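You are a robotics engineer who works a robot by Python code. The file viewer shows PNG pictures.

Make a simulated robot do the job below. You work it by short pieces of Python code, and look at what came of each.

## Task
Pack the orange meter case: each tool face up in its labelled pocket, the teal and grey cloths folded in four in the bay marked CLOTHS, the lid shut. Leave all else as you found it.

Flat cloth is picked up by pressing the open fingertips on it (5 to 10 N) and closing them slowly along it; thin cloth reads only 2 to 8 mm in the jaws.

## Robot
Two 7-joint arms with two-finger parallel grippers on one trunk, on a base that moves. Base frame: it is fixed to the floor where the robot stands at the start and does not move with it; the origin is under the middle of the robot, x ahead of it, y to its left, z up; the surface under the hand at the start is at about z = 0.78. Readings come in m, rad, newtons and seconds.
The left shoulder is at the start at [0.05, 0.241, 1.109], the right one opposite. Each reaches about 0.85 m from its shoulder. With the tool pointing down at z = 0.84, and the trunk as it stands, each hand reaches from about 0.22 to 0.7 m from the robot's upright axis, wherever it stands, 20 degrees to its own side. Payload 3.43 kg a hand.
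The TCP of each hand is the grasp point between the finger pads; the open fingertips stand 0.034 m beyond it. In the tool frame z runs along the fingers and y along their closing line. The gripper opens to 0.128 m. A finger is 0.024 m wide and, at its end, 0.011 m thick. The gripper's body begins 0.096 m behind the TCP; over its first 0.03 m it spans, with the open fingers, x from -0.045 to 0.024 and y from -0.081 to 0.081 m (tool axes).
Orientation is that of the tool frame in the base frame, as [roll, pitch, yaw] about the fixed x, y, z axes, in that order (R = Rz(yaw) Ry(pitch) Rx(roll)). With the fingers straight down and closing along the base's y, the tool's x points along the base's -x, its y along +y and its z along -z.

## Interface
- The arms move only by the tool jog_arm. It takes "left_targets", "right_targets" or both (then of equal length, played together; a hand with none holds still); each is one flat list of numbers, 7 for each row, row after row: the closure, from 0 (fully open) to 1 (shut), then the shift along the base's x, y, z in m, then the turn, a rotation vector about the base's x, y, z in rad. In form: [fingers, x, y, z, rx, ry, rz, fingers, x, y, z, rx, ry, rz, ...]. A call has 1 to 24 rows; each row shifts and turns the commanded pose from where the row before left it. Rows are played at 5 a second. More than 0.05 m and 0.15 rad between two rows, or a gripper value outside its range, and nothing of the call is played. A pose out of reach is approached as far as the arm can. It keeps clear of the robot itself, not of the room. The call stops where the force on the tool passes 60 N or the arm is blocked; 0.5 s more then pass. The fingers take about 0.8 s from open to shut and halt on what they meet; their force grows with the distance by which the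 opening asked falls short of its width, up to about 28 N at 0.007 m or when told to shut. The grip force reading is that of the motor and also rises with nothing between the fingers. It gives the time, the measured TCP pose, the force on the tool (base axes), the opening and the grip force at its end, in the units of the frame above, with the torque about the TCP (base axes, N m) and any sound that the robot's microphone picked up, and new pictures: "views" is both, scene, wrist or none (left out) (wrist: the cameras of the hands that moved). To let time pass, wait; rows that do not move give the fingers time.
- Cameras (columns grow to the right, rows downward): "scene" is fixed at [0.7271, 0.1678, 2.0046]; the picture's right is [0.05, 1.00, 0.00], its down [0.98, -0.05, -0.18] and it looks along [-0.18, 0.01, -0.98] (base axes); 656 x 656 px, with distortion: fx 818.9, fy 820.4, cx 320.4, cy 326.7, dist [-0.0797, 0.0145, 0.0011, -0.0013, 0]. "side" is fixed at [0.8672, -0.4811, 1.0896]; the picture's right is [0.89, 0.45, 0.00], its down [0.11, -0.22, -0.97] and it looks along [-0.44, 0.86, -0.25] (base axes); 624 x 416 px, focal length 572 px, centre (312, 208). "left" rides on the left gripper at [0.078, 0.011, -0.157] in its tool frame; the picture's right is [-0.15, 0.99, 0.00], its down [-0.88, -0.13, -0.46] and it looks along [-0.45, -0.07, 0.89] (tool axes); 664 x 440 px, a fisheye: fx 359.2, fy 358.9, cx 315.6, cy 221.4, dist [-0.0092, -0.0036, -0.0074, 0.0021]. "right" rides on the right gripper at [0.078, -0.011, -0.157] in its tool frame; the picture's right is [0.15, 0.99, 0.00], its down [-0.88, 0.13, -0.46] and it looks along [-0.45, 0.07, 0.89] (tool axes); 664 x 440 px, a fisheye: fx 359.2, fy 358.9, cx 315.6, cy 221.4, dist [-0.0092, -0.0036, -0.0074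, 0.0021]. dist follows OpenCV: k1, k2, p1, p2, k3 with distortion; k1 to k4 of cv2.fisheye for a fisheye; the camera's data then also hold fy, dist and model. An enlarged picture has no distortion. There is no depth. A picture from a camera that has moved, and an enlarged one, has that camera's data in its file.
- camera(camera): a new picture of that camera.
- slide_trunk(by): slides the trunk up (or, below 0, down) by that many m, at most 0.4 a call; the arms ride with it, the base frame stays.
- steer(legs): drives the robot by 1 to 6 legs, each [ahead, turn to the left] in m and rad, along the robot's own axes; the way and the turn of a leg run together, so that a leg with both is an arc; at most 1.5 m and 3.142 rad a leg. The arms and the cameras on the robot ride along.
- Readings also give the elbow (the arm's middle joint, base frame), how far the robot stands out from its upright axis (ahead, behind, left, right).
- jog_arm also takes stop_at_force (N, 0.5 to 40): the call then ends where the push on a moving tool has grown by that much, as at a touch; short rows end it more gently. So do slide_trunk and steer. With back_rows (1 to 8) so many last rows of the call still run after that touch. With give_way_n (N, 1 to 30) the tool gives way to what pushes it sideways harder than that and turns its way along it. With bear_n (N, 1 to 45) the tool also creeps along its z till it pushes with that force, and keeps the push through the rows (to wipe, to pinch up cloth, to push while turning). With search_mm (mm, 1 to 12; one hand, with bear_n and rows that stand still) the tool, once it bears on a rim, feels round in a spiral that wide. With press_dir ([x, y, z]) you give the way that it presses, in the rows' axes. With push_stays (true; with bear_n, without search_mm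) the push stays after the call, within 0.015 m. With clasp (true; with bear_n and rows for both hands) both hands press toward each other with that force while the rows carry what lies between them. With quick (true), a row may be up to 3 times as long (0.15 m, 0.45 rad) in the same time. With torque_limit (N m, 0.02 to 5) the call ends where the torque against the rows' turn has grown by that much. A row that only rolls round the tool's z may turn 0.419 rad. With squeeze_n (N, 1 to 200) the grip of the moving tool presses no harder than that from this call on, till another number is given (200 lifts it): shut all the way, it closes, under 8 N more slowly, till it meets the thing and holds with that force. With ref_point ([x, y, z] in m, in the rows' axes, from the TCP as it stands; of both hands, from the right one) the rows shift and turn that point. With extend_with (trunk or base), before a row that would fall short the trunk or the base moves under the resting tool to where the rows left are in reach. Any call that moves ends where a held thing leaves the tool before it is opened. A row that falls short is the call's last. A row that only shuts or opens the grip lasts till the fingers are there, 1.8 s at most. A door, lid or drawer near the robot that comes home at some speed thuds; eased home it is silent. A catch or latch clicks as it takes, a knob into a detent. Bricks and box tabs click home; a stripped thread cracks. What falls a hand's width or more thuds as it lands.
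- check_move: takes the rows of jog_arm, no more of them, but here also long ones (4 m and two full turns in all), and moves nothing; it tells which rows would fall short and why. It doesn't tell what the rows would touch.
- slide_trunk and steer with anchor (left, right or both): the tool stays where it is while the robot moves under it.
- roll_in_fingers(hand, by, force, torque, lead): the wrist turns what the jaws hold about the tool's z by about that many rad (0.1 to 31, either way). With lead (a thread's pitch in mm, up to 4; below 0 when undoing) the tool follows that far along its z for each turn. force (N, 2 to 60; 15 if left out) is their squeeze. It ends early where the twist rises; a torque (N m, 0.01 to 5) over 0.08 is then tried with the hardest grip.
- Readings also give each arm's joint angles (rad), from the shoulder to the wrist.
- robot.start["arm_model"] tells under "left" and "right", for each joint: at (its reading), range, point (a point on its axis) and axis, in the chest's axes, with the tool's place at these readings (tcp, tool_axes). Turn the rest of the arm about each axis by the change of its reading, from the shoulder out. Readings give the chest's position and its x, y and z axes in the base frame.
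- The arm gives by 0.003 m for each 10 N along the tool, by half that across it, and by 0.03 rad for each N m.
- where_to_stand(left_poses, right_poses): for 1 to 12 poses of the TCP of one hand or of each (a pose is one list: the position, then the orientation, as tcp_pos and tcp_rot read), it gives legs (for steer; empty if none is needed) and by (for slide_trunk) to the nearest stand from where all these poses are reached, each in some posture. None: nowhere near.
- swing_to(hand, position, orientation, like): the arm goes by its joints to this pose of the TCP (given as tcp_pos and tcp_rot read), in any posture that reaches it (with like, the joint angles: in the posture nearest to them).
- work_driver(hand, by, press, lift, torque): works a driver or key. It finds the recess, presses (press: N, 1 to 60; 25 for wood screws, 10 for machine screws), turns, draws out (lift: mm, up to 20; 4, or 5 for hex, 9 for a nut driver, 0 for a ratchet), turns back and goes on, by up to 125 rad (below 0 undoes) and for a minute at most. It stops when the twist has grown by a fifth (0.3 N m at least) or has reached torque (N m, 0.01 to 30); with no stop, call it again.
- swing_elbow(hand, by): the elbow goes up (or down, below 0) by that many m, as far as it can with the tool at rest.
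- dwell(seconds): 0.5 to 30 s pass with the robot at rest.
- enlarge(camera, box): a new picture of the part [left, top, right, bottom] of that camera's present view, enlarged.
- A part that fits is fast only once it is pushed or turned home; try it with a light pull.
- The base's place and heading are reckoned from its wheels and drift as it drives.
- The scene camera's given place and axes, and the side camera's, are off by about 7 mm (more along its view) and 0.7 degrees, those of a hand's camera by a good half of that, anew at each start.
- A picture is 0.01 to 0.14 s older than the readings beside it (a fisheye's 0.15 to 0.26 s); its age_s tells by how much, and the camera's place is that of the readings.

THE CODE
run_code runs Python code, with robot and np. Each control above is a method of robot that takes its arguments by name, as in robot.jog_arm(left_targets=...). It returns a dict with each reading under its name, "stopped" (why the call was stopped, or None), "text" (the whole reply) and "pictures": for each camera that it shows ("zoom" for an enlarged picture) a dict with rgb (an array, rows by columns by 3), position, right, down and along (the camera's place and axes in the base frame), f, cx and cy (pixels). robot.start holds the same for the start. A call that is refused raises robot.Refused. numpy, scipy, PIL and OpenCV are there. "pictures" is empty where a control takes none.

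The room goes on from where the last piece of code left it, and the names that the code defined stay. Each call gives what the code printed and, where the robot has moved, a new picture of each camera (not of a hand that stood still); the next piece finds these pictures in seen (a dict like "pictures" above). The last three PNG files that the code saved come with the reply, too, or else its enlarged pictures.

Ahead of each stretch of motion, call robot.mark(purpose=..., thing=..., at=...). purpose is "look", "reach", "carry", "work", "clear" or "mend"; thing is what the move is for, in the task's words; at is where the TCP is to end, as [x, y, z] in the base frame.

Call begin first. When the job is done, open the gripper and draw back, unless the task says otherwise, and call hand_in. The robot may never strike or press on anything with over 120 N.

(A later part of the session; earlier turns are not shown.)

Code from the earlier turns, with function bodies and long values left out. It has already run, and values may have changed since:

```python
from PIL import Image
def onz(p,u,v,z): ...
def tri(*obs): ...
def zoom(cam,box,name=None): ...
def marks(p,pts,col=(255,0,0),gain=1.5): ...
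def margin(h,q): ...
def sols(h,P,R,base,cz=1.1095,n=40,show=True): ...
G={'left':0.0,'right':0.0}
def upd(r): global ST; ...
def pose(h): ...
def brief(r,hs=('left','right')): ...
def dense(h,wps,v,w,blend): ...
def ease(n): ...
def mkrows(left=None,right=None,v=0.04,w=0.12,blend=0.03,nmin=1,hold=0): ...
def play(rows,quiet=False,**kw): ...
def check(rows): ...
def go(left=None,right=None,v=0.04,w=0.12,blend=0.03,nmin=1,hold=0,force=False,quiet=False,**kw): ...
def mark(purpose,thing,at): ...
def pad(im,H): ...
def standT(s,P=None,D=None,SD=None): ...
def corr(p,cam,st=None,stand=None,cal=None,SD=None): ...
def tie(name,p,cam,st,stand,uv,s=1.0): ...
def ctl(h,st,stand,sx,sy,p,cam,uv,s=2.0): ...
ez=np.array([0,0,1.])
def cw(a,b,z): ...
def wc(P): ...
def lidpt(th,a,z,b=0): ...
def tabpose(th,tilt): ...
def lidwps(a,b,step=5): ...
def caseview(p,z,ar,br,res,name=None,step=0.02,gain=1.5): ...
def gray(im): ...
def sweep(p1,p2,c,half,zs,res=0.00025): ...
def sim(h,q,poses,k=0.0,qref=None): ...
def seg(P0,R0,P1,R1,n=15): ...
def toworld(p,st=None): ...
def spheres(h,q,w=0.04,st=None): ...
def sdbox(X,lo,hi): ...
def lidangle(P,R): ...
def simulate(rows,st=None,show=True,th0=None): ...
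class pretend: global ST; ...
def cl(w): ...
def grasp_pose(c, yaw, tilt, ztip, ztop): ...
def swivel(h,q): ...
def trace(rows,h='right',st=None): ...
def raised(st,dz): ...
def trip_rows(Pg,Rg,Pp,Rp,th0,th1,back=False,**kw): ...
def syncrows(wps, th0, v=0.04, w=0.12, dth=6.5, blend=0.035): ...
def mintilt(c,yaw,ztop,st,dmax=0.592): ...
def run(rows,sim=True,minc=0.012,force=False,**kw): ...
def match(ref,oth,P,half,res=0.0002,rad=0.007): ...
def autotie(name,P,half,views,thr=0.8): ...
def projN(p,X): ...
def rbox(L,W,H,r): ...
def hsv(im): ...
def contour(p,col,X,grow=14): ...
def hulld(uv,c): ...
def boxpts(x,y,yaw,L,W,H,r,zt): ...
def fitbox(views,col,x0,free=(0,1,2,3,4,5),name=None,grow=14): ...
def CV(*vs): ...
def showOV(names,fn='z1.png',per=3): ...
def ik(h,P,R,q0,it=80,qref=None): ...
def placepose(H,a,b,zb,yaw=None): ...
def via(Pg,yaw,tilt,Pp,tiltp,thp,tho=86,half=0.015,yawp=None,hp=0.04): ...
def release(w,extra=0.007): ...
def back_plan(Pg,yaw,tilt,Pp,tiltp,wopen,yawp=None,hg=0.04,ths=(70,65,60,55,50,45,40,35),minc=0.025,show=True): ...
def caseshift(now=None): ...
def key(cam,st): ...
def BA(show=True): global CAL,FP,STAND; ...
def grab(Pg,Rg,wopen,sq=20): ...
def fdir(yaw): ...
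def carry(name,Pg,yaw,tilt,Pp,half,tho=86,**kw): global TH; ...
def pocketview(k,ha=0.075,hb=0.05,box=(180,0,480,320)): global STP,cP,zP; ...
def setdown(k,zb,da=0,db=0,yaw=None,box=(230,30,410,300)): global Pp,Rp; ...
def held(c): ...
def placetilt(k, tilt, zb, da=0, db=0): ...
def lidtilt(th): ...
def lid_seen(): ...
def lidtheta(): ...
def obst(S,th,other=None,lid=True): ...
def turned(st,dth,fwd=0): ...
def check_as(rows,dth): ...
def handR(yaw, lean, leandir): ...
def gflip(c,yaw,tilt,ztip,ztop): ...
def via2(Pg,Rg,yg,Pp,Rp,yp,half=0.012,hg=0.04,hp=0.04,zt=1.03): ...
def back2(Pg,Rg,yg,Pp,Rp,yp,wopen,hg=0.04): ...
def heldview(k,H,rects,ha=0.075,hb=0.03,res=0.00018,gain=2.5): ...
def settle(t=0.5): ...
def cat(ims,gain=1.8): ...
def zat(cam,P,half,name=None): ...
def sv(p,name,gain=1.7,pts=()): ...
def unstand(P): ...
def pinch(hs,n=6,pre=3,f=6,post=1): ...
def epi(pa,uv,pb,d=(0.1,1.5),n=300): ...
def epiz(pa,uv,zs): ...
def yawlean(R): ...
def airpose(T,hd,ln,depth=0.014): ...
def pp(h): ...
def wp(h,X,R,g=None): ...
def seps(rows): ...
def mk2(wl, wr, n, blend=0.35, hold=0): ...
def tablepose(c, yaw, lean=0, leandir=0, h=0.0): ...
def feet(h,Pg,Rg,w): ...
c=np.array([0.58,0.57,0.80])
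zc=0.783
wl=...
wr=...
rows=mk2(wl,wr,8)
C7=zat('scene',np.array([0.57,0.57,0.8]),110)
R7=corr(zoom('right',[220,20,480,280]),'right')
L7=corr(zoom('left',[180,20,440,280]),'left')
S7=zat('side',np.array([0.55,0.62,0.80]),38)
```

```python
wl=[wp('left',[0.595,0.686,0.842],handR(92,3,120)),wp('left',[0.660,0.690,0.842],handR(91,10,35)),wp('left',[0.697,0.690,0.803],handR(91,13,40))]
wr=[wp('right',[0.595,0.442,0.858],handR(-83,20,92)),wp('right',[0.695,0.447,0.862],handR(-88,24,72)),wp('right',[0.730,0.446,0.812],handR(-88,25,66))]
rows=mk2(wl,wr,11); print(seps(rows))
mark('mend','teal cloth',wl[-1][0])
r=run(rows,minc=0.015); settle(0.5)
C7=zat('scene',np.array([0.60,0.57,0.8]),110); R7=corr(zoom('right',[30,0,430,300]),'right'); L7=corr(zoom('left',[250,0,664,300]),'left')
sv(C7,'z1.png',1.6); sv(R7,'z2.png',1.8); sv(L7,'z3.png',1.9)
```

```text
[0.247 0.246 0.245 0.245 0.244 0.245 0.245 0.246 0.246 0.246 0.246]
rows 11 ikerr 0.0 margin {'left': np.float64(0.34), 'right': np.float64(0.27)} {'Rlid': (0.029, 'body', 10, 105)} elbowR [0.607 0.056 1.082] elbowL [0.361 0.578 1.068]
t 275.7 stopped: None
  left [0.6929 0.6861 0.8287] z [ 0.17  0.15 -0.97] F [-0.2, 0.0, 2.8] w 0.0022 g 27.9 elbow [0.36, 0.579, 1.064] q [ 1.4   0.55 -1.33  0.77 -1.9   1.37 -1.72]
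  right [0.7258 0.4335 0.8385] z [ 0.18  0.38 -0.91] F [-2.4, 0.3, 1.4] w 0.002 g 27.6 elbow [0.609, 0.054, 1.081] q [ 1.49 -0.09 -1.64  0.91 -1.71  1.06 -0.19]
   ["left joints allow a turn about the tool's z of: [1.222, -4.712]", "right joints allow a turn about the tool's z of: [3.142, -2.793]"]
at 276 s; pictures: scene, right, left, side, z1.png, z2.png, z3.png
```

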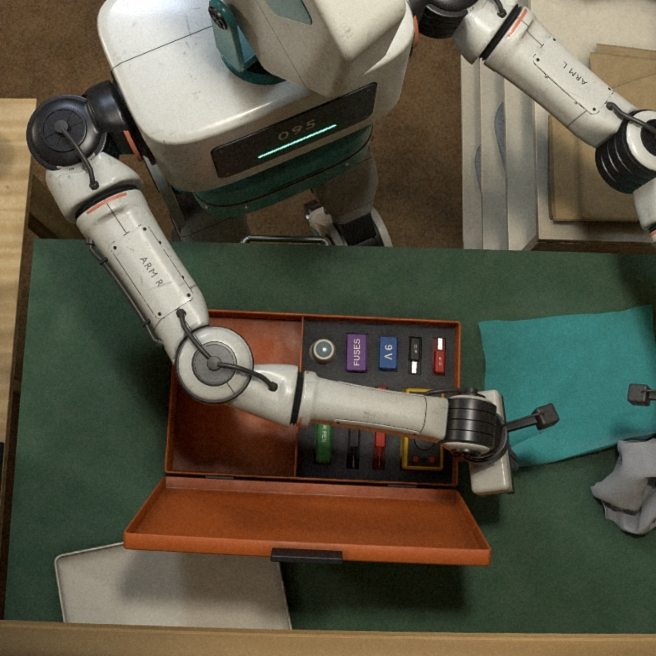

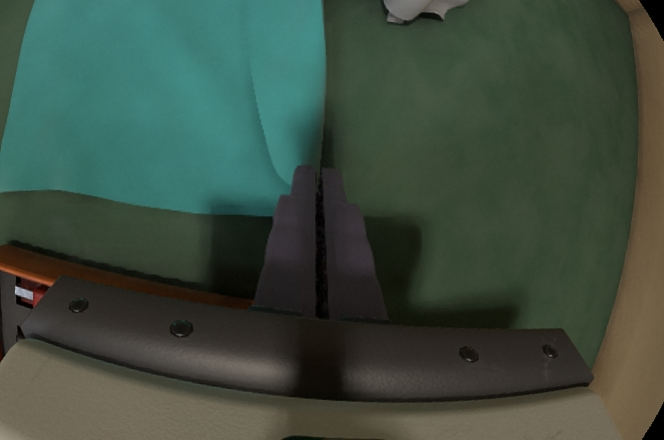

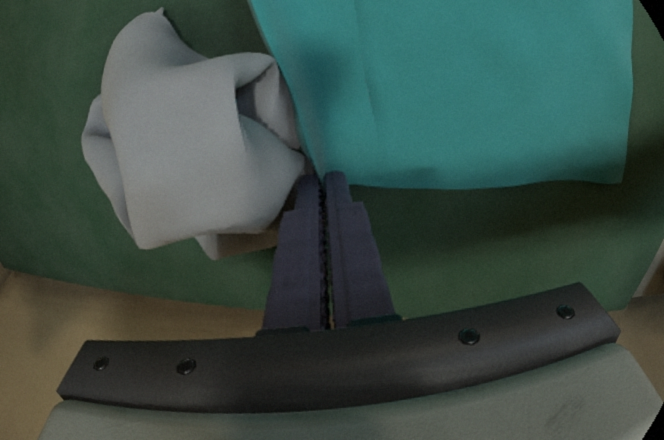

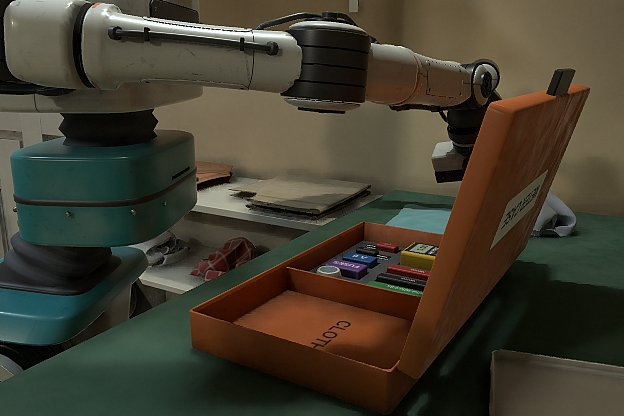

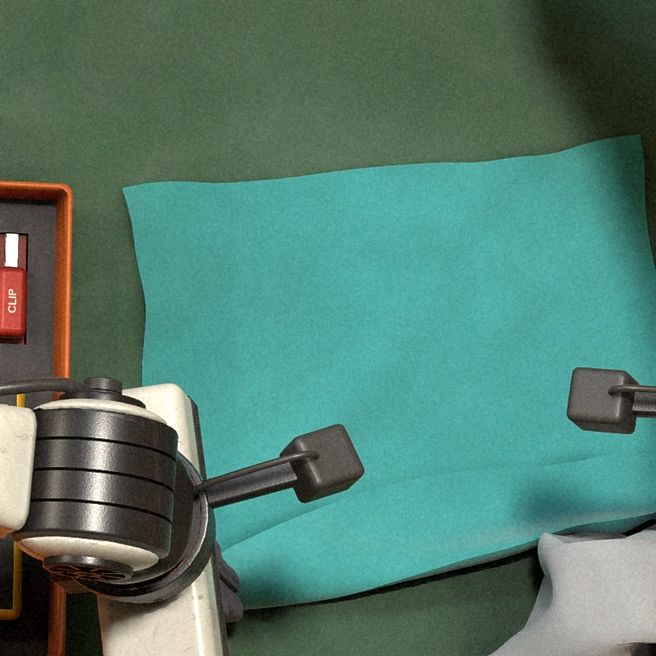

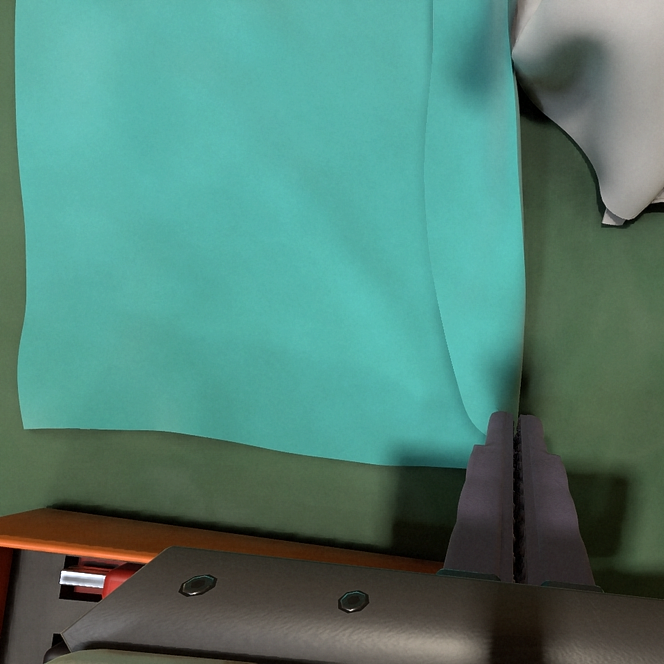

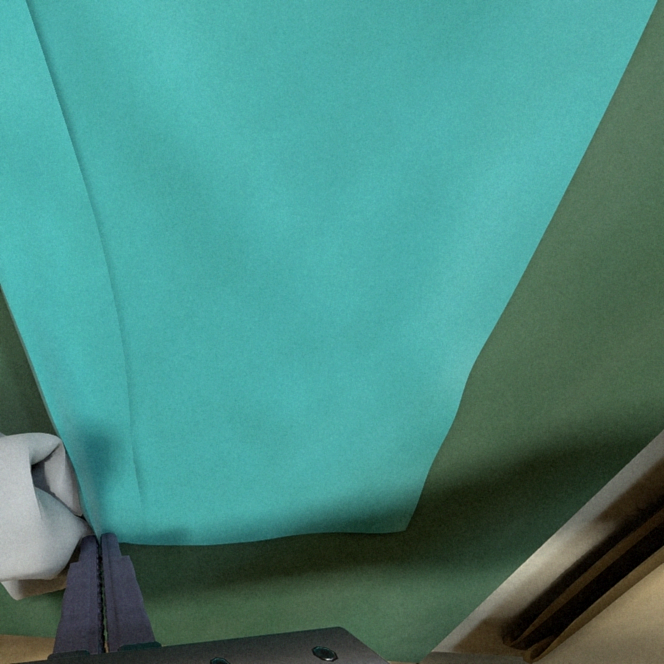

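```python
print('hem',[onz(R7,*uv,0.786).round(3) for uv in((470,410),(436,300),(425,160),(432,20))],[onz(L7,*uv,0.786).round(3) for uv in((100,230),(128,380),(143,510))])
print(onz(C7,122,187,zc),onz(C7,640,135,zc))
wl=[wp('left',[0.655,0.688,0.801],handR(92,7,50)),wp('left',[0.60,0.686,0.80],handR(93,4,140)),wp('left',[0.558,0.685,0.799],handR(93,10,178))]
wr=[wp('right',[0.672,0.443,0.806],handR(-86,22,76)),wp('right',[0.598,0.440,0.803],handR(-82,19,92)),wp('right',[0.540,0.439,0.80],handR(-78,18,103))]
rows=mk2(wl,wr,10); print(seps(rows))
mark('work','teal cloth',wl[-1][0])
r=run(rows,minc=0.015); settle(0.5)
C7=zat('scene',np.array([0.57,0.57,0.8]),110); R7=corr(zoom('right',[220,20,480,280]),'right'); L7=corr(zoom('left',[180,20,440,280]),'left'); S7=zat('side',np.array([0.55,0.62,0.80]),38)
Image.fromarray(cat([marks(C7,[],gain=1.6),marks(S7,[],gain=1.8)])).save('z1.png'); sv(R7,'z2.png',2.0); sv(L7,'z3.png',2.0)
```

```text
hem [array([0.71 , 0.458, 0.786]), array([0.685, 0.511, 0.786]), array([0.672, 0.577, 0.786]), array([0.669, 0.64 , 0.786])] [array([0.678, 0.533, 0.786]), array([0.67 , 0.589, 0.786]), array([0.665, 0.665, 0.786])]
[0.5179 0.4214 0.783 ] [0.5007 0.697  0.783 ]
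[0.246 0.246 0.246 0.246 0.246 0.246 0.246 0.246 0.246 0.247]
rows 10 ikerr 0.0 margin {'left': np.float64(0.3), 'right': np.float64(0.27)} {'Rlid': (0.035, 'body', 0, 105)} elbowR [0.602 0.065 1.078] elbowL [0.313 0.613 1.071]
t 278.6 stopped: None
  left [0.5628 0.6858 0.8239] z [-0.17  0.   -0.99] F [2.0, 1.2, 1.7] w 0.0022 g 28.0 elbow [0.312, 0.613, 1.064] q [ 1.38  0.74 -1.36  0.96 -1.77  1.72 -1.7 ]
  right [0.5428 0.43   0.8306] z [-0.07  0.3  -0.95] F [0.2, 1.1, -1.9] w 0.002 g 28.0 elbow [0.604, 0.062, 1.078] q [ 1.48 -0.12 -1.63  1.28 -1.64  1.18  0.01]
   ["left joints allow a turn about the tool's z of: [1.222, -4.712]", "right joints allow a turn about the tool's z of: [2.967, -2.967]"]
at 279 s; pictures: scene, right, left, side, z1.png, z2.png, z3.png
```

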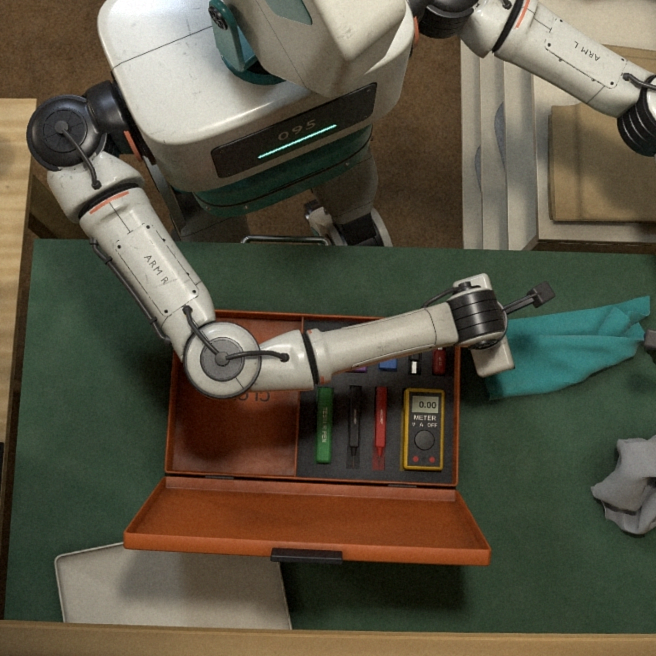

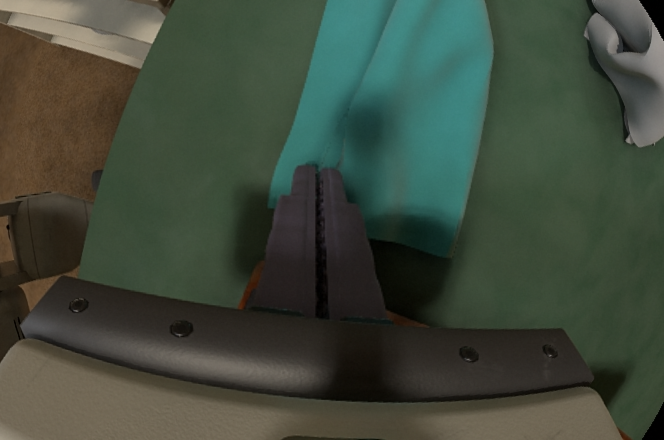

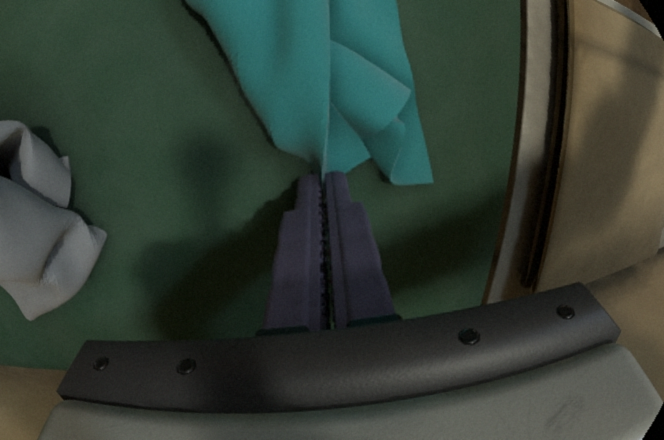

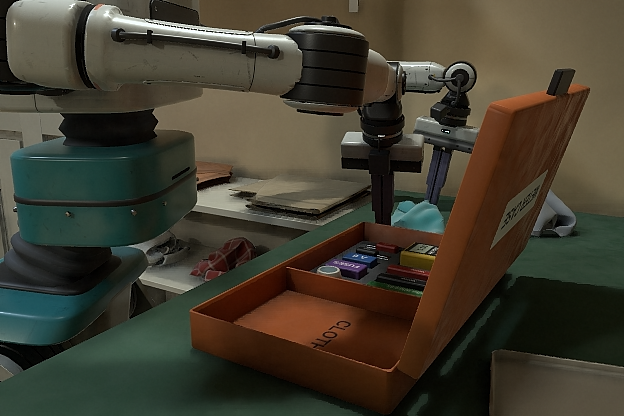

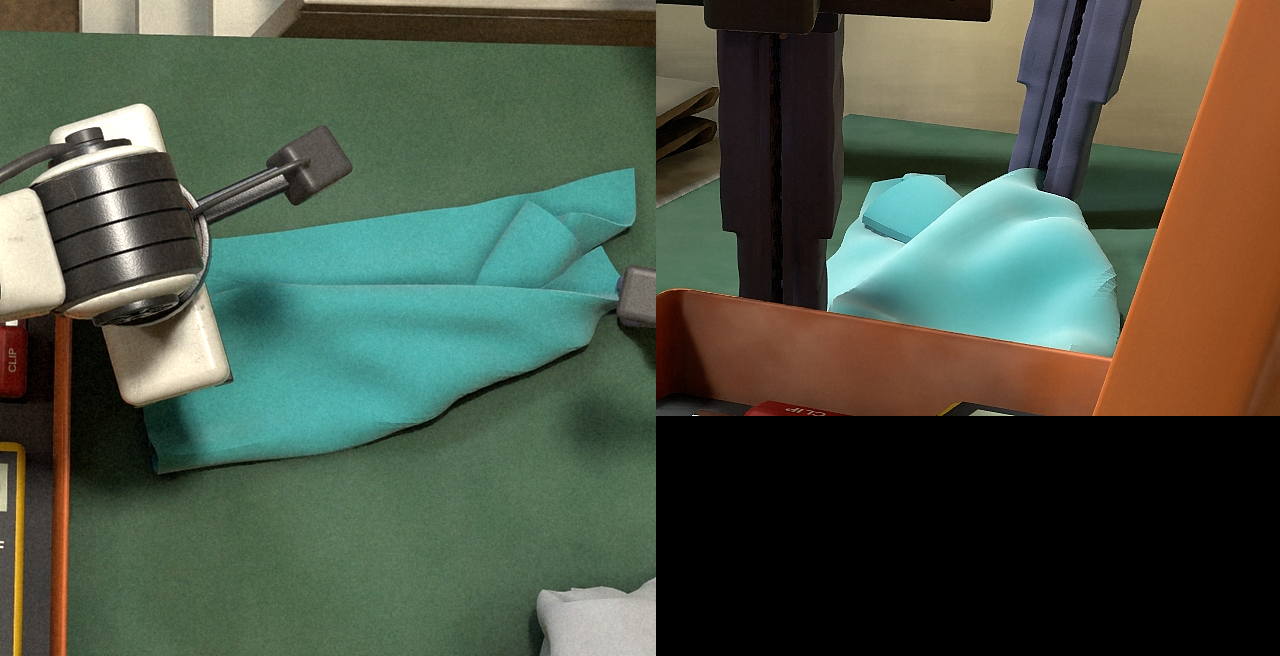

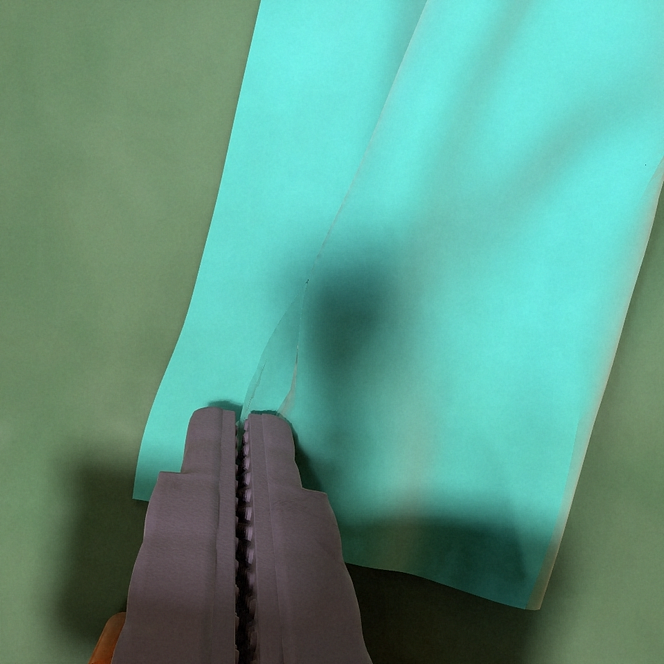

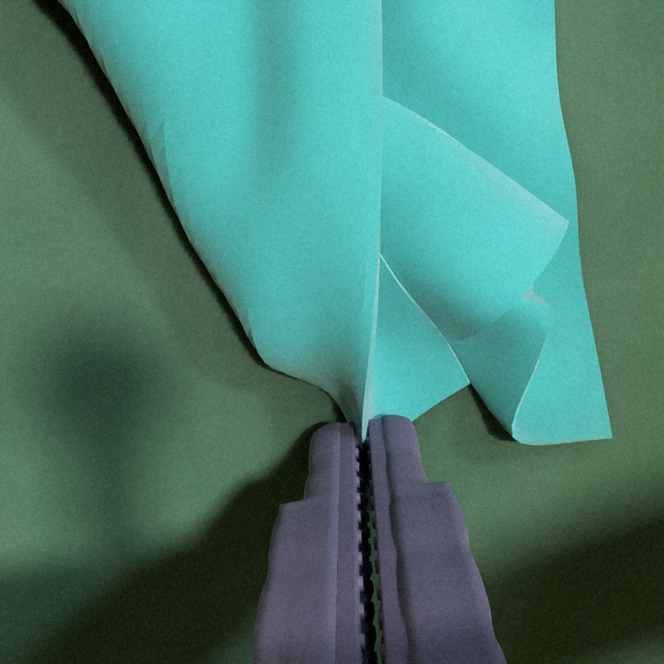

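```python
yR,yL=0.455,0.700
wl=[wp('left',[0.54,0.69,0.87],handR(93,4,60)),wp('left',[0.50,0.698,0.95],handR(95,24,18)),wp('left',[0.462,yL,1.007],handR(97,38,18))]
wr=[wp('right',[0.53,0.445,0.89],handR(-82,22,98)),wp('right',[0.50,0.453,0.99],handR(-87,29,93)),wp('right',[0.462,yR,1.05],handR(-90,34,90))]
rows=mk2(wl,wr,12); print(seps(rows))
mark('mend','teal cloth',wl[-1][0])
r=run(rows,minc=0.015)
S6=zat('side',np.array([0.47,0.57,0.91]),75); L6=corr(zoom('left',[0,0,664,4]),'left')
sv(S6,'z1.png',2.4); sv(L6,'z2.png',1.8)
```

```text
[0.246 0.246 0.246 0.246 0.246 0.247 0.247 0.248 0.248 0.249 0.249 0.249]
rows 12 ikerr 0.0 margin {'left': np.float64(0.3), 'right': np.float64(0.28)} {'Llshelf': (0.057, 'wrist', 11, 105)} elbowR [0.597 0.05  1.199] elbowL [0.027 0.623 1.114]
t 281.9 stopped: None
  left [0.447  0.695  1.0274] z [ 0.58  0.19 -0.79] F [2.1, -1.3, -1.0] w 0.0022 g 27.7 elbow [0.024, 0.621, 1.122] q [ 1.42  1.71 -1.07  2.03 -1.57  1.23 -1.48]
  right [0.4618 0.4365 1.0761] z [-0.    0.56 -0.83] F [-1.7, 0.2, -1.2] w 0.002 g 27.6 elbow [0.599, 0.045, 1.203] q [ 1.87 -0.08 -1.32  1.59 -1.58  1.27  0.56]
   ["left joints allow a turn about the tool's z of: [1.396, -4.363]", "right joints allow a turn about the tool's z of: [2.443, -3.491]"]
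at 284 s; pictures: scene, right, left, side, z1.png, z2.png
```

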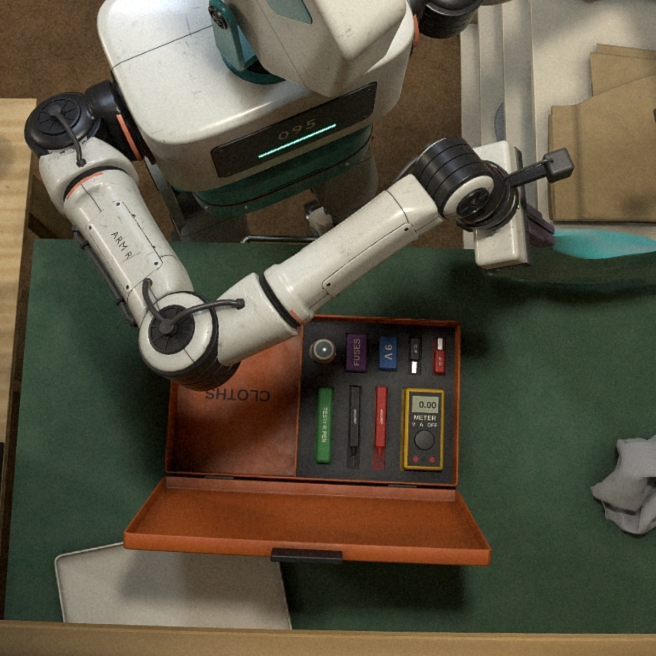

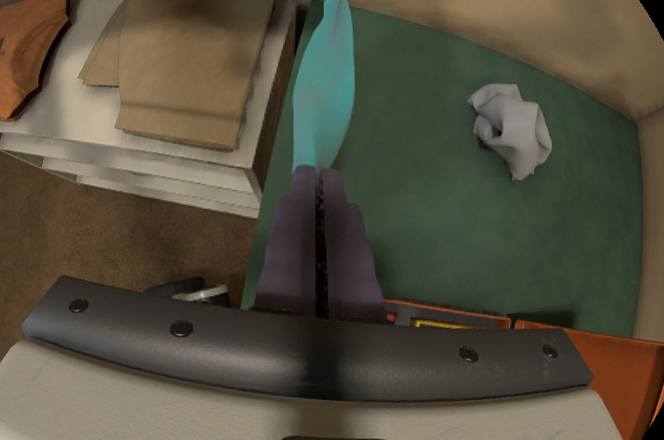

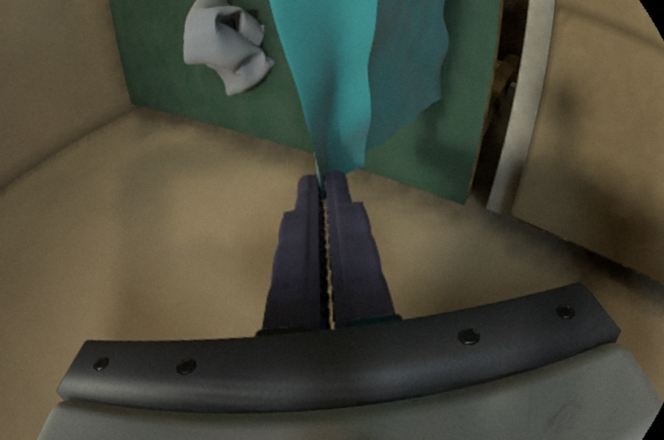

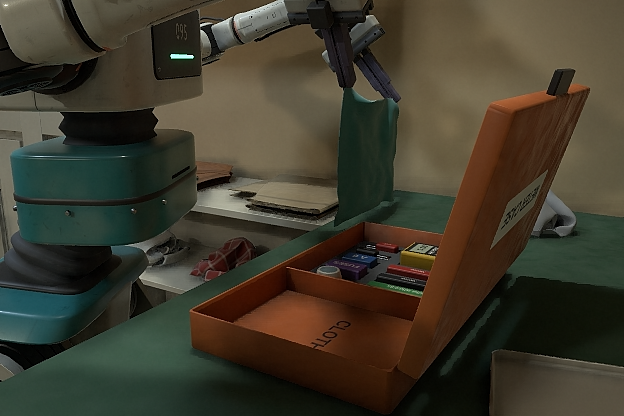

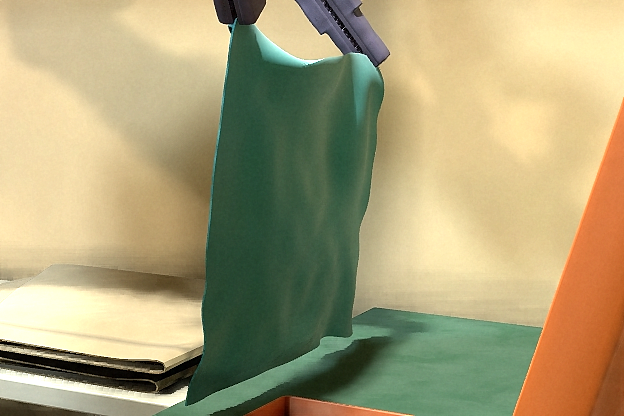

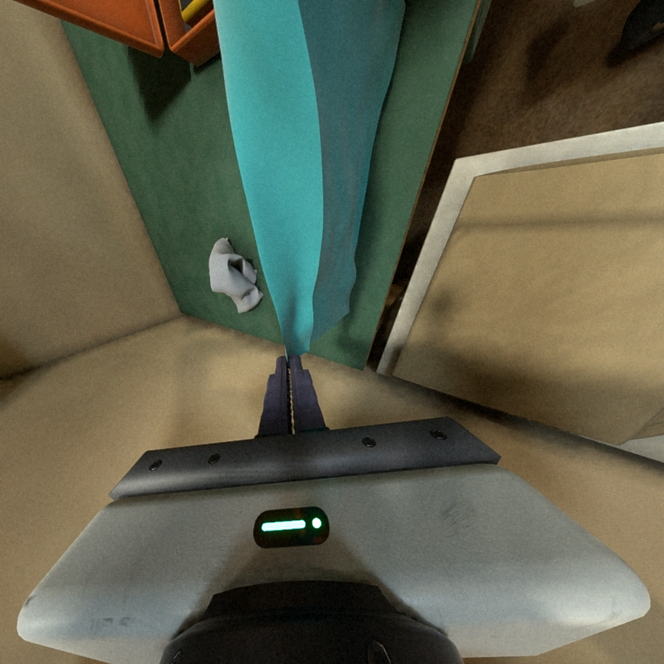

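```python
yR,yL=0.457,0.702
wr=[wp('right',[0.495,yR,1.023],handR(-90,33,89)),wp('right',[0.55,yR,0.993],handR(-90,30,84)),wp('right',[0.628,yR,0.928],handR(-90,28,74)),wp('right',[0.698,0.455,0.860],handR(-89,26,66)),wp('right',[0.738,0.453,0.797],handR(-88,25,62))]
wl=[wp('left',[0.492,yL,0.98],handR(96,34,18)),wp('left',[0.54,yL,0.952],handR(94,28,20)),wp('left',[0.606,yL,0.892],handR(92,21,22)),wp('left',[0.664,0.70,0.834],handR(91,15,30)),wp('left',[0.692,0.698,0.798],handR(91,13,40))]
rows=mk2(wl,wr,17); print(seps(rows))
for h in rows: rows[h]=np.vstack([rows[h],[[cl(0.012)]+[0]*6],[[cl(0.024),0,0,0.003,0,0,0]]])
mark('work','teal cloth',wl[-1][0])
r=run(rows,minc=0.015); settle(0.5)
C7=zat('scene',np.array([0.60,0.57,0.8]),110); R7=corr(zoom('right',[30,0,430,300]),'right'); L7=corr(zoom('left',[250,0,664,300]),'left')
sv(C7,'z1.png',1.6); sv(R7,'z2.png',1.8); sv(L7,'z3.png',1.9)
```

```text
[0.249 0.249 0.249 0.249 0.249 0.249 0.249 0.249 0.249 0.249 0.249 0.249
 0.249 0.249 0.249 0.249 0.249]
rows 19 ikerr 0.0 margin {'left': np.float64(0.52), 'right': np.float64(0.25)} {'Rlid': (0.028, 'body', 17, 105)} elbowR [0.598 0.071 1.077] elbowL [0.359 0.58  1.062]
t 288.8 stopped: None
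  left [0.6874 0.6947 0.8264] z [ 0.17  0.14 -0.98] F [0.3, 0.1, 0.6] w 0.0243 g 0.1 elbow [0.358, 0.581, 1.065] q [ 1.4   0.56 -1.34  0.75 -1.88  1.36 -1.74]
  right [0.7316 0.4412 0.8293] z [ 0.2   0.37 -0.91] F [-1.5, -0.4, -0.6] w 0.024 g 0.1 elbow [0.601, 0.066, 1.077] q [ 1.47 -0.14 -1.65  0.83 -1.73  1.04 -0.21]
   ["left joints allow a turn about the tool's z of: [1.222, -4.887]", "right joints allow a turn about the tool's z of: [3.316, -2.793]"]
at 289 s; pictures: scene, right, left, side, z1.png, z2.png, z3.png
```

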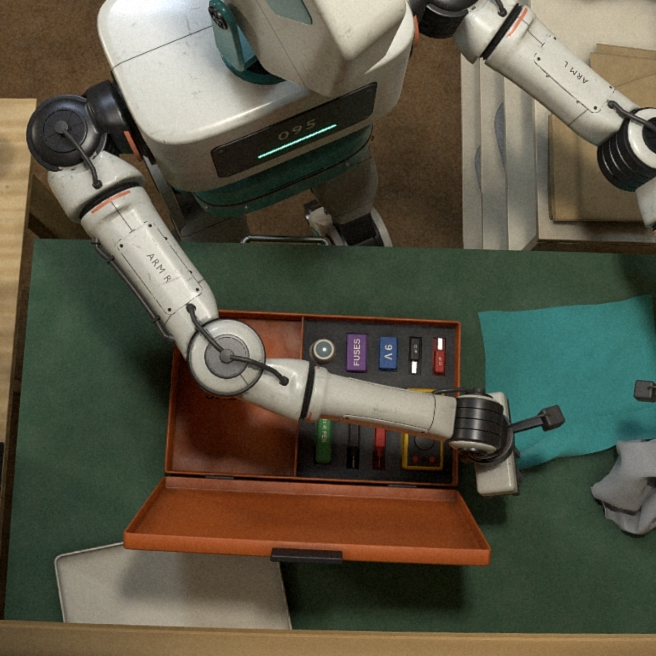

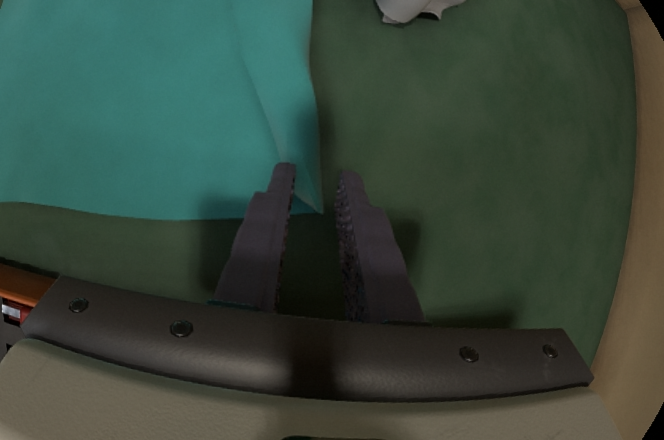

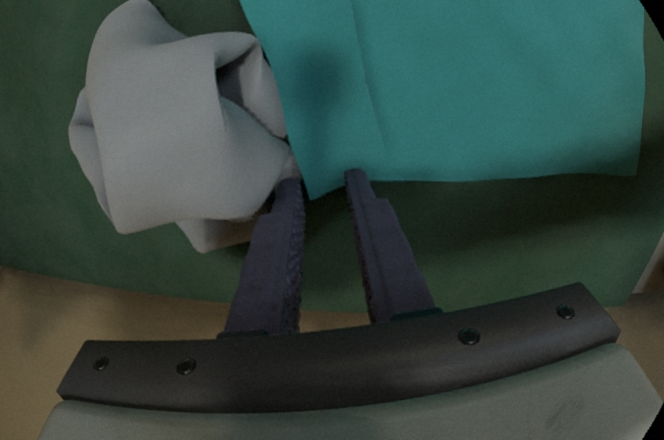

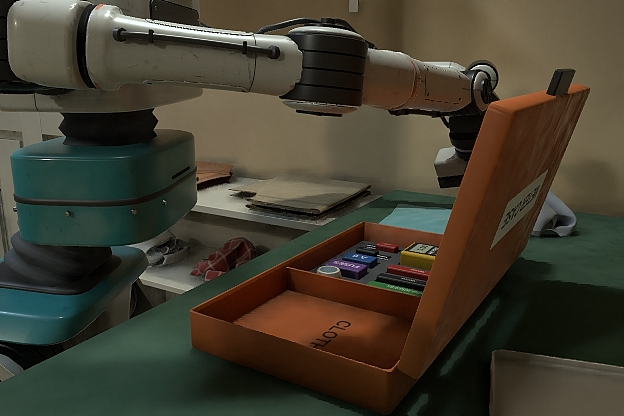

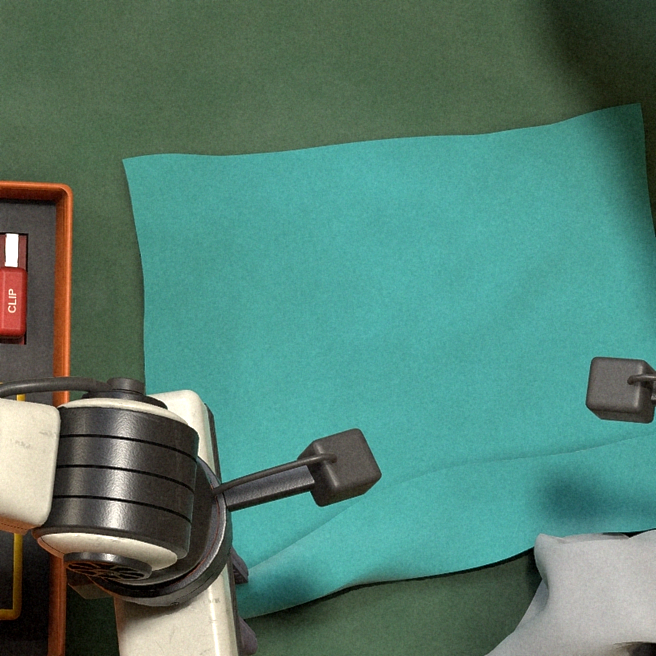

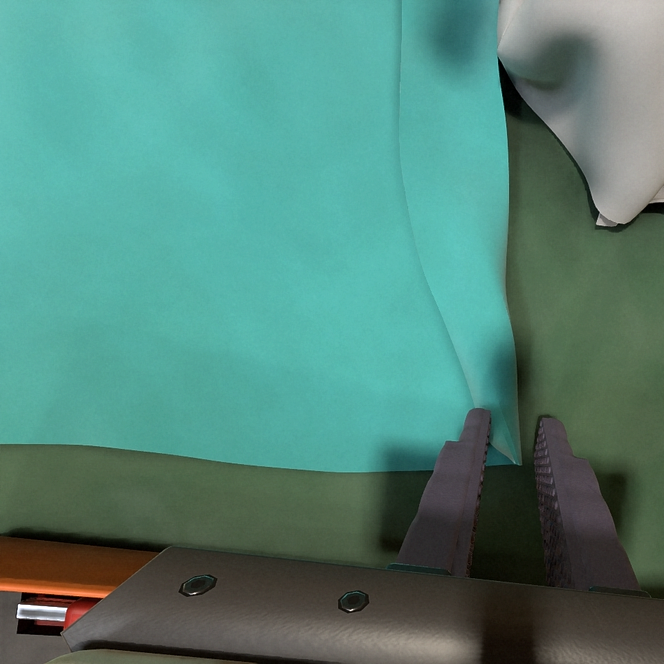

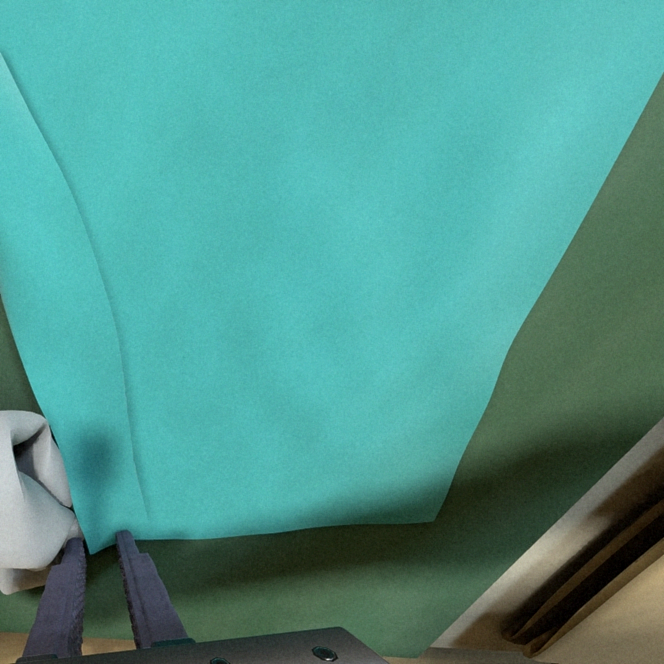

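```python
Q=onz(C7,122,159,0.785); B0,e=tri((C7,640,102),(L7,435,521)); print('Q',Q,'B0',B0,e,np.linalg.norm(Q-B0))
rs=[onz(R7,*uv,zc) for uv in((0,444),(130,452),(250,467),(340,472),(430,470),(521,464))]; print(np.round(rs,4))
ls=[onz(L7,*uv,zc) for uv in((435,521),(340,526),(240,534),(160,539),(90,554))]; print(np.round(ls,4))
print('fold L',onz(L7,90,554,0.795).round(4),'D',onz(L7,150,528,0.786).round(4))
print('flap edge',np.round([onz(C7,*uv,0.786) for uv in((260,560),(360,500),(450,467),(560,452),(650,435))],3))
print('far fold',np.round([onz(C7,*uv,0.792) for uv in((260,612),(360,585),(450,575),(560,538),(650,530))],3))
print('near hem',np.round([onz(C7,*uv,0.783) for uv in((260,154),(360,142),(450,135),(560,121))],3))
R7b=corr(zoom('right',[270,150,350,230]),'right'); sv(R7b,'z1.png',2.2)
```

```text
Q [0.5034 0.4221 0.785 ] B0 [0.4834 0.6964 0.7857] [0.0013, 0.0013] 0.2750866723759209
[[0.5261 0.4253 0.783 ]
 [0.5693 0.4268 0.783 ]
 [0.6154 0.4247 0.783 ]
 [0.6546 0.4261 0.783 ]
 [0.6981 0.4314 0.783 ]
 [0.7474 0.4395 0.783 ]]
[[0.4812 0.6965 0.783 ]
 [0.5319 0.6963 0.783 ]
 [0.5923 0.6984 0.783 ]
 [0.6478 0.6991 0.783 ]
 [0.7038 0.7097 0.783 ]]
fold L [0.7007 0.7022 0.795 ] D [0.655  0.6878 0.786 ]
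flap edge [[0.714 0.477 0.786]
 [0.686 0.531 0.786]
 [0.671 0.579 0.786]
 [0.665 0.636 0.786]
 [0.658 0.683 0.786]]
far fold [[0.74  0.473 0.792]
 [0.728 0.525 0.792]
 [0.725 0.571 0.792]
 [0.709 0.629 0.792]
 [0.707 0.675 0.792]]
near hem [[0.503 0.495 0.783]
 [0.499 0.549 0.783]
 [0.497 0.597 0.783]
 [0.492 0.655 0.783]]
at 289 s; pictures: z1.png
```

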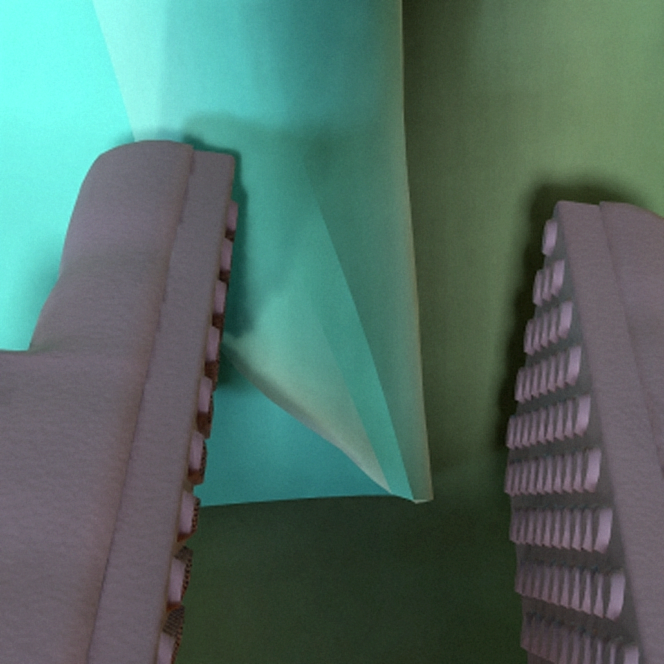

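```python
def pinch(hs,n=6,pre=2,f=6,post=1):
    hs=[hs] if isinstance(hs,str) else hs; rows={}
    for h in hs:
        g0=G[h]; rows[h]=np.array([[g0]+[0]*6]*pre+[[g0+(1-g0)*(i+1)/n]+[0]*6 for i in range(n)]+[[1]+[0]*6]*post,float)
    return play(rows,bear_n=f,squeeze_n=200)
PR,RR=tablepose([0.6402,0.452],-86,20,94,h=0.004); PL,RL=tablepose([0.6243,0.676],94,0,0,h=0.004)
Pl,Rl=pose('left'); Pr,Rr=pose('right')
wl=[(Pl+np.array([-0.006,-0.003,0.026]),handR(92,10,40),cl(0.032)),(PL+np.array([0.006,0,0.03]),handR(94,1,40),cl(0.042)),(PL,RL,cl(0.042))]
wr=[(Pr+np.array([-0.008,-0.002,0.026]),handR(-88,24,68),cl(0.032)),(PR+np.array([0.008,0,0.03]),handR(-86,20,91),cl(0.042)),(PR,RR,cl(0.042))]
rows=mk2(wl,wr,8)
mark('reach','teal cloth',PL)
r=run(rows,minc=0.015)
mark('work','teal cloth',PL)
r=pinch(['left','right'])
C7=zat('scene',np.array([0.60,0.57,0.8]),110); R7=corr(zoom('right',[220,60,440,280]),'right'); L7=corr(zoom('left',[220,60,440,280]),'left')
sv(C7,'z1.png',1.6); sv(R7,'z2.png',1.8); sv(L7,'z3.png',1.9)
```

```text
rows 8 ikerr 0.0 margin {'left': np.float64(0.42), 'right': np.float64(0.25)} {'Rlid': (0.031, 'body', 0, 105)} elbowR [0.598 0.069 1.068] elbowL [0.336 0.597 1.062]
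t 291.5 stopped: None
  left [0.6233 0.6761 0.8189] z [-0.  0. -1.] F [0.5, 1.9, 0.8] w 0.0403 g 0.1 elbow [0.333, 0.599, 1.062] q [ 1.37  0.66 -1.33  0.87 -1.77  1.56 -1.69]
  right [0.6411 0.4418 0.8213] z [-0.02  0.34 -0.94] F [-1.0, 0.1, -0.2] w 0.043 g 0.1 elbow [0.601, 0.065, 1.069] q [ 1.44 -0.13 -1.6   0.96 -1.62  1.15 -0.17]
   ["left joints allow a turn about the tool's z of: [1.222, -4.712]", "right joints allow a turn about the tool's z of: [3.142, -2.793]"]
t 296.7 stopped: None
  left [0.6238 0.6755 0.8158] z [ 0.01  0.01 -1.  ] F [1.8, 1.3, 5.9] w 0.0 g 15.4 elbow [0.331, 0.6, 1.06] q [ 1.36  0.66 -1.33  0.88 -1.77  1.54 -1.68]
  right [0.6407 0.4452 0.8175] z [-0.03  0.34 -0.94] F [-2.7, -1.4, 7.7] w 0.0025 g 28.1 elbow [0.596, 0.071, 1.066] q [ 1.43 -0.16 -1.59  0.92 -1.61  1.14 -0.19]
   ["left joints allow a turn about the tool's z of: [1.222, -4.712]", "right joints allow a turn about the tool's z of: [3.142, -2.793]"]
at 297 s; pictures: scene, right, left, side, z1.png, z2.png, z3.png
```

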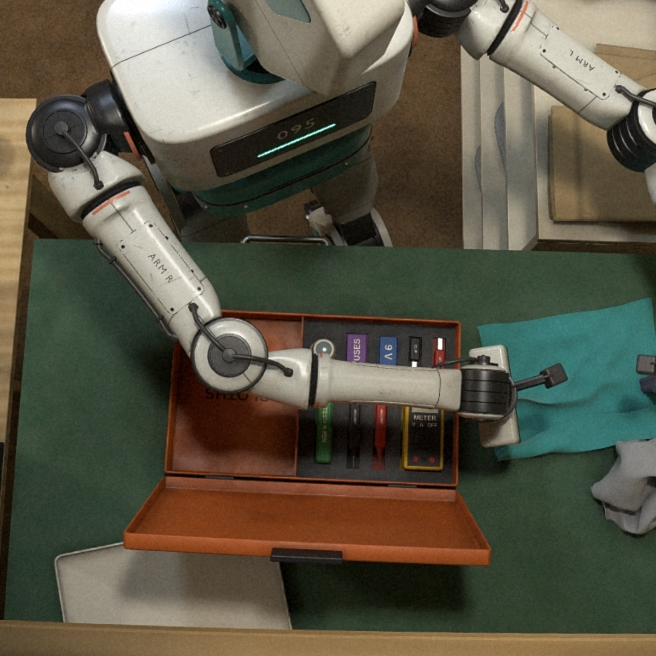

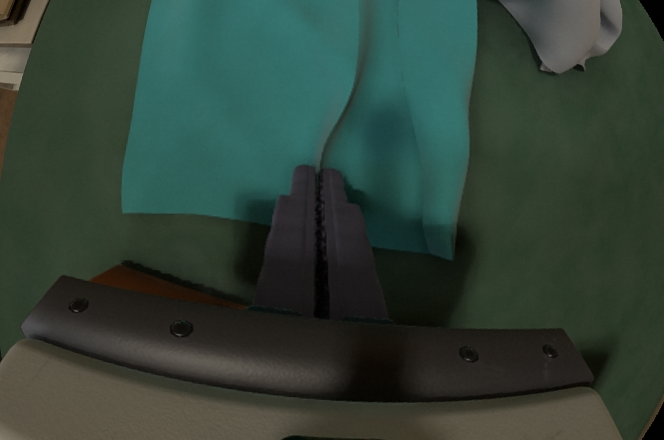

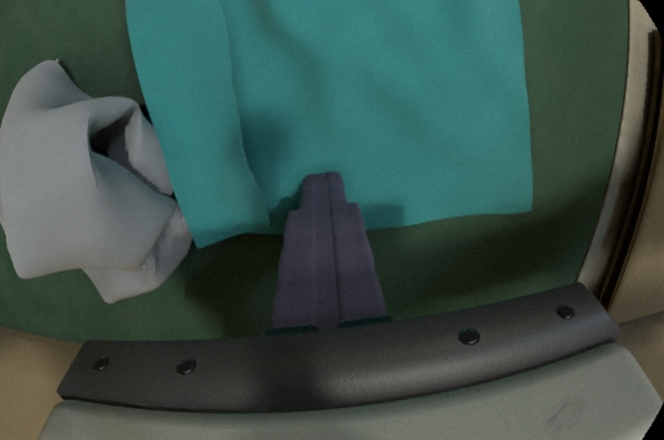

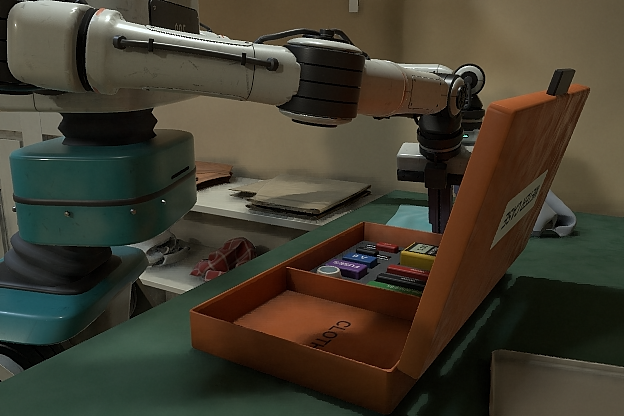

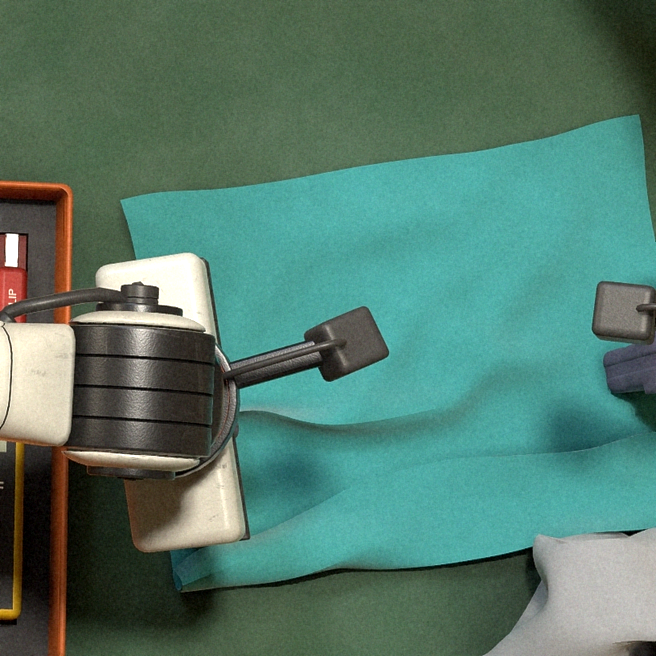

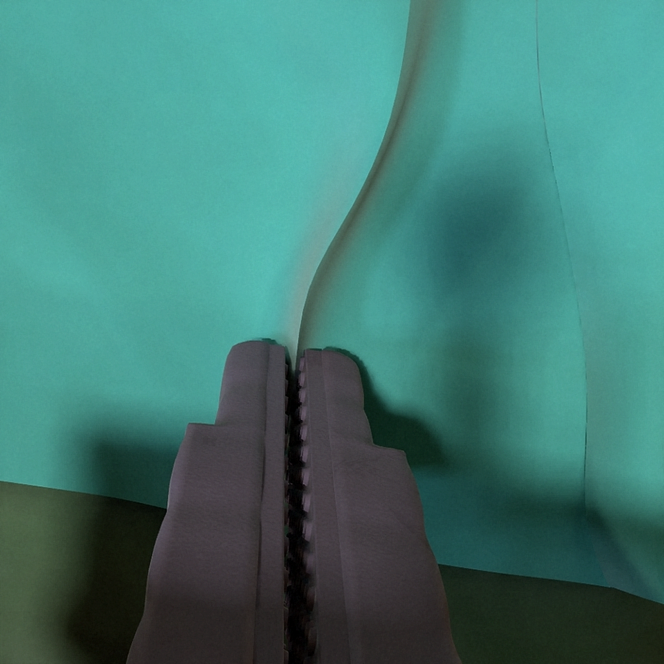

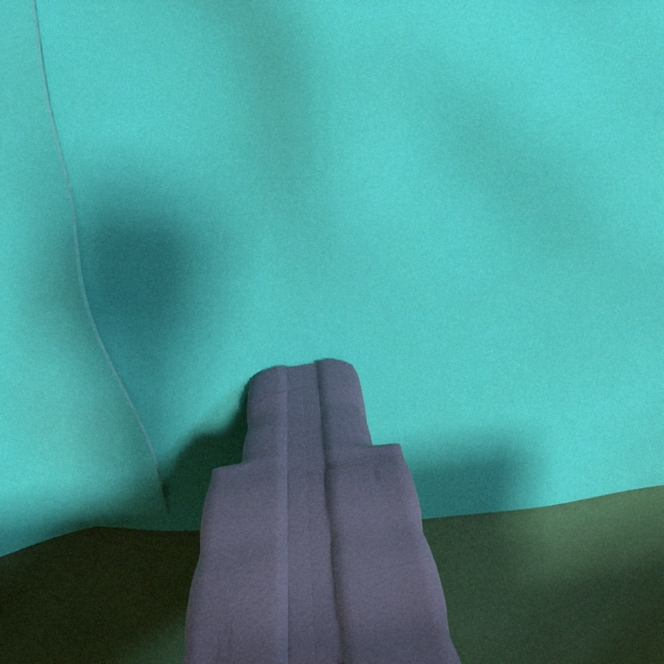

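```python
B0n,e=tri((C7,639,115),(corr(seen['left'],'left'),531,210)); print(B0n,e)
PL,RL=tablepose([0.628,0.679],95,20,95,h=0.004)
Pl,Rl=pose('left')
wl=[(Pl+ez*0.008,Rl,1.0),(PL+ez*0.008,handR(95,16,95),cl(0.046)),(PL,RL,cl(0.046))]
rows=mkrows(left=wl,v=0.02,nmin=5,blend=0.004,hold=1)
mark('mend','teal cloth',PL)
r=run(rows,minc=0.015)
r=pinch(['left'],f=8)
C7=zat('scene',np.array([0.60,0.57,0.8]),110); L7=corr(zoom('left',[220,60,440,280]),'left')
sv(C7,'z1.png',1.6); sv(L7,'z3.png',1.9)
```

```text
[0.4904 0.6947 0.7858] [0.0017, 0.0017]
rows 6 ikerr 0.0 margin {'left': np.float64(0.44)} {'Rarm': (0.038, 'cam', 5, 105)} elbowR [0.595 0.07  1.066] elbowL [0.336 0.596 1.065]
t 298.7 stopped: None
  left [0.6287 0.6695 0.8178] z [-0.03  0.33 -0.94] F [1.5, -0.3, 2.2] w 0.0457 g 0.2 elbow [0.337, 0.597, 1.063] q [ 1.39  0.64 -1.47  1.12 -2.03  1.56 -1.39]
   ["left joints allow a turn about the tool's z of: [1.571, -4.712]"]
t 302.3 stopped: None
  left [0.6296 0.6709 0.8175] z [-0.03  0.34 -0.94] F [1.7, 0.3, 9.3] w 0.0025 g 25.2 elbow [0.339, 0.595, 1.063] q [ 1.39  0.64 -1.48  1.1  -2.04  1.56 -1.39]
   ["left joints allow a turn about the tool's z of: [1.571, -4.712]"]
at 302 s; pictures: scene, left, side, z1.png, z3.png
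```

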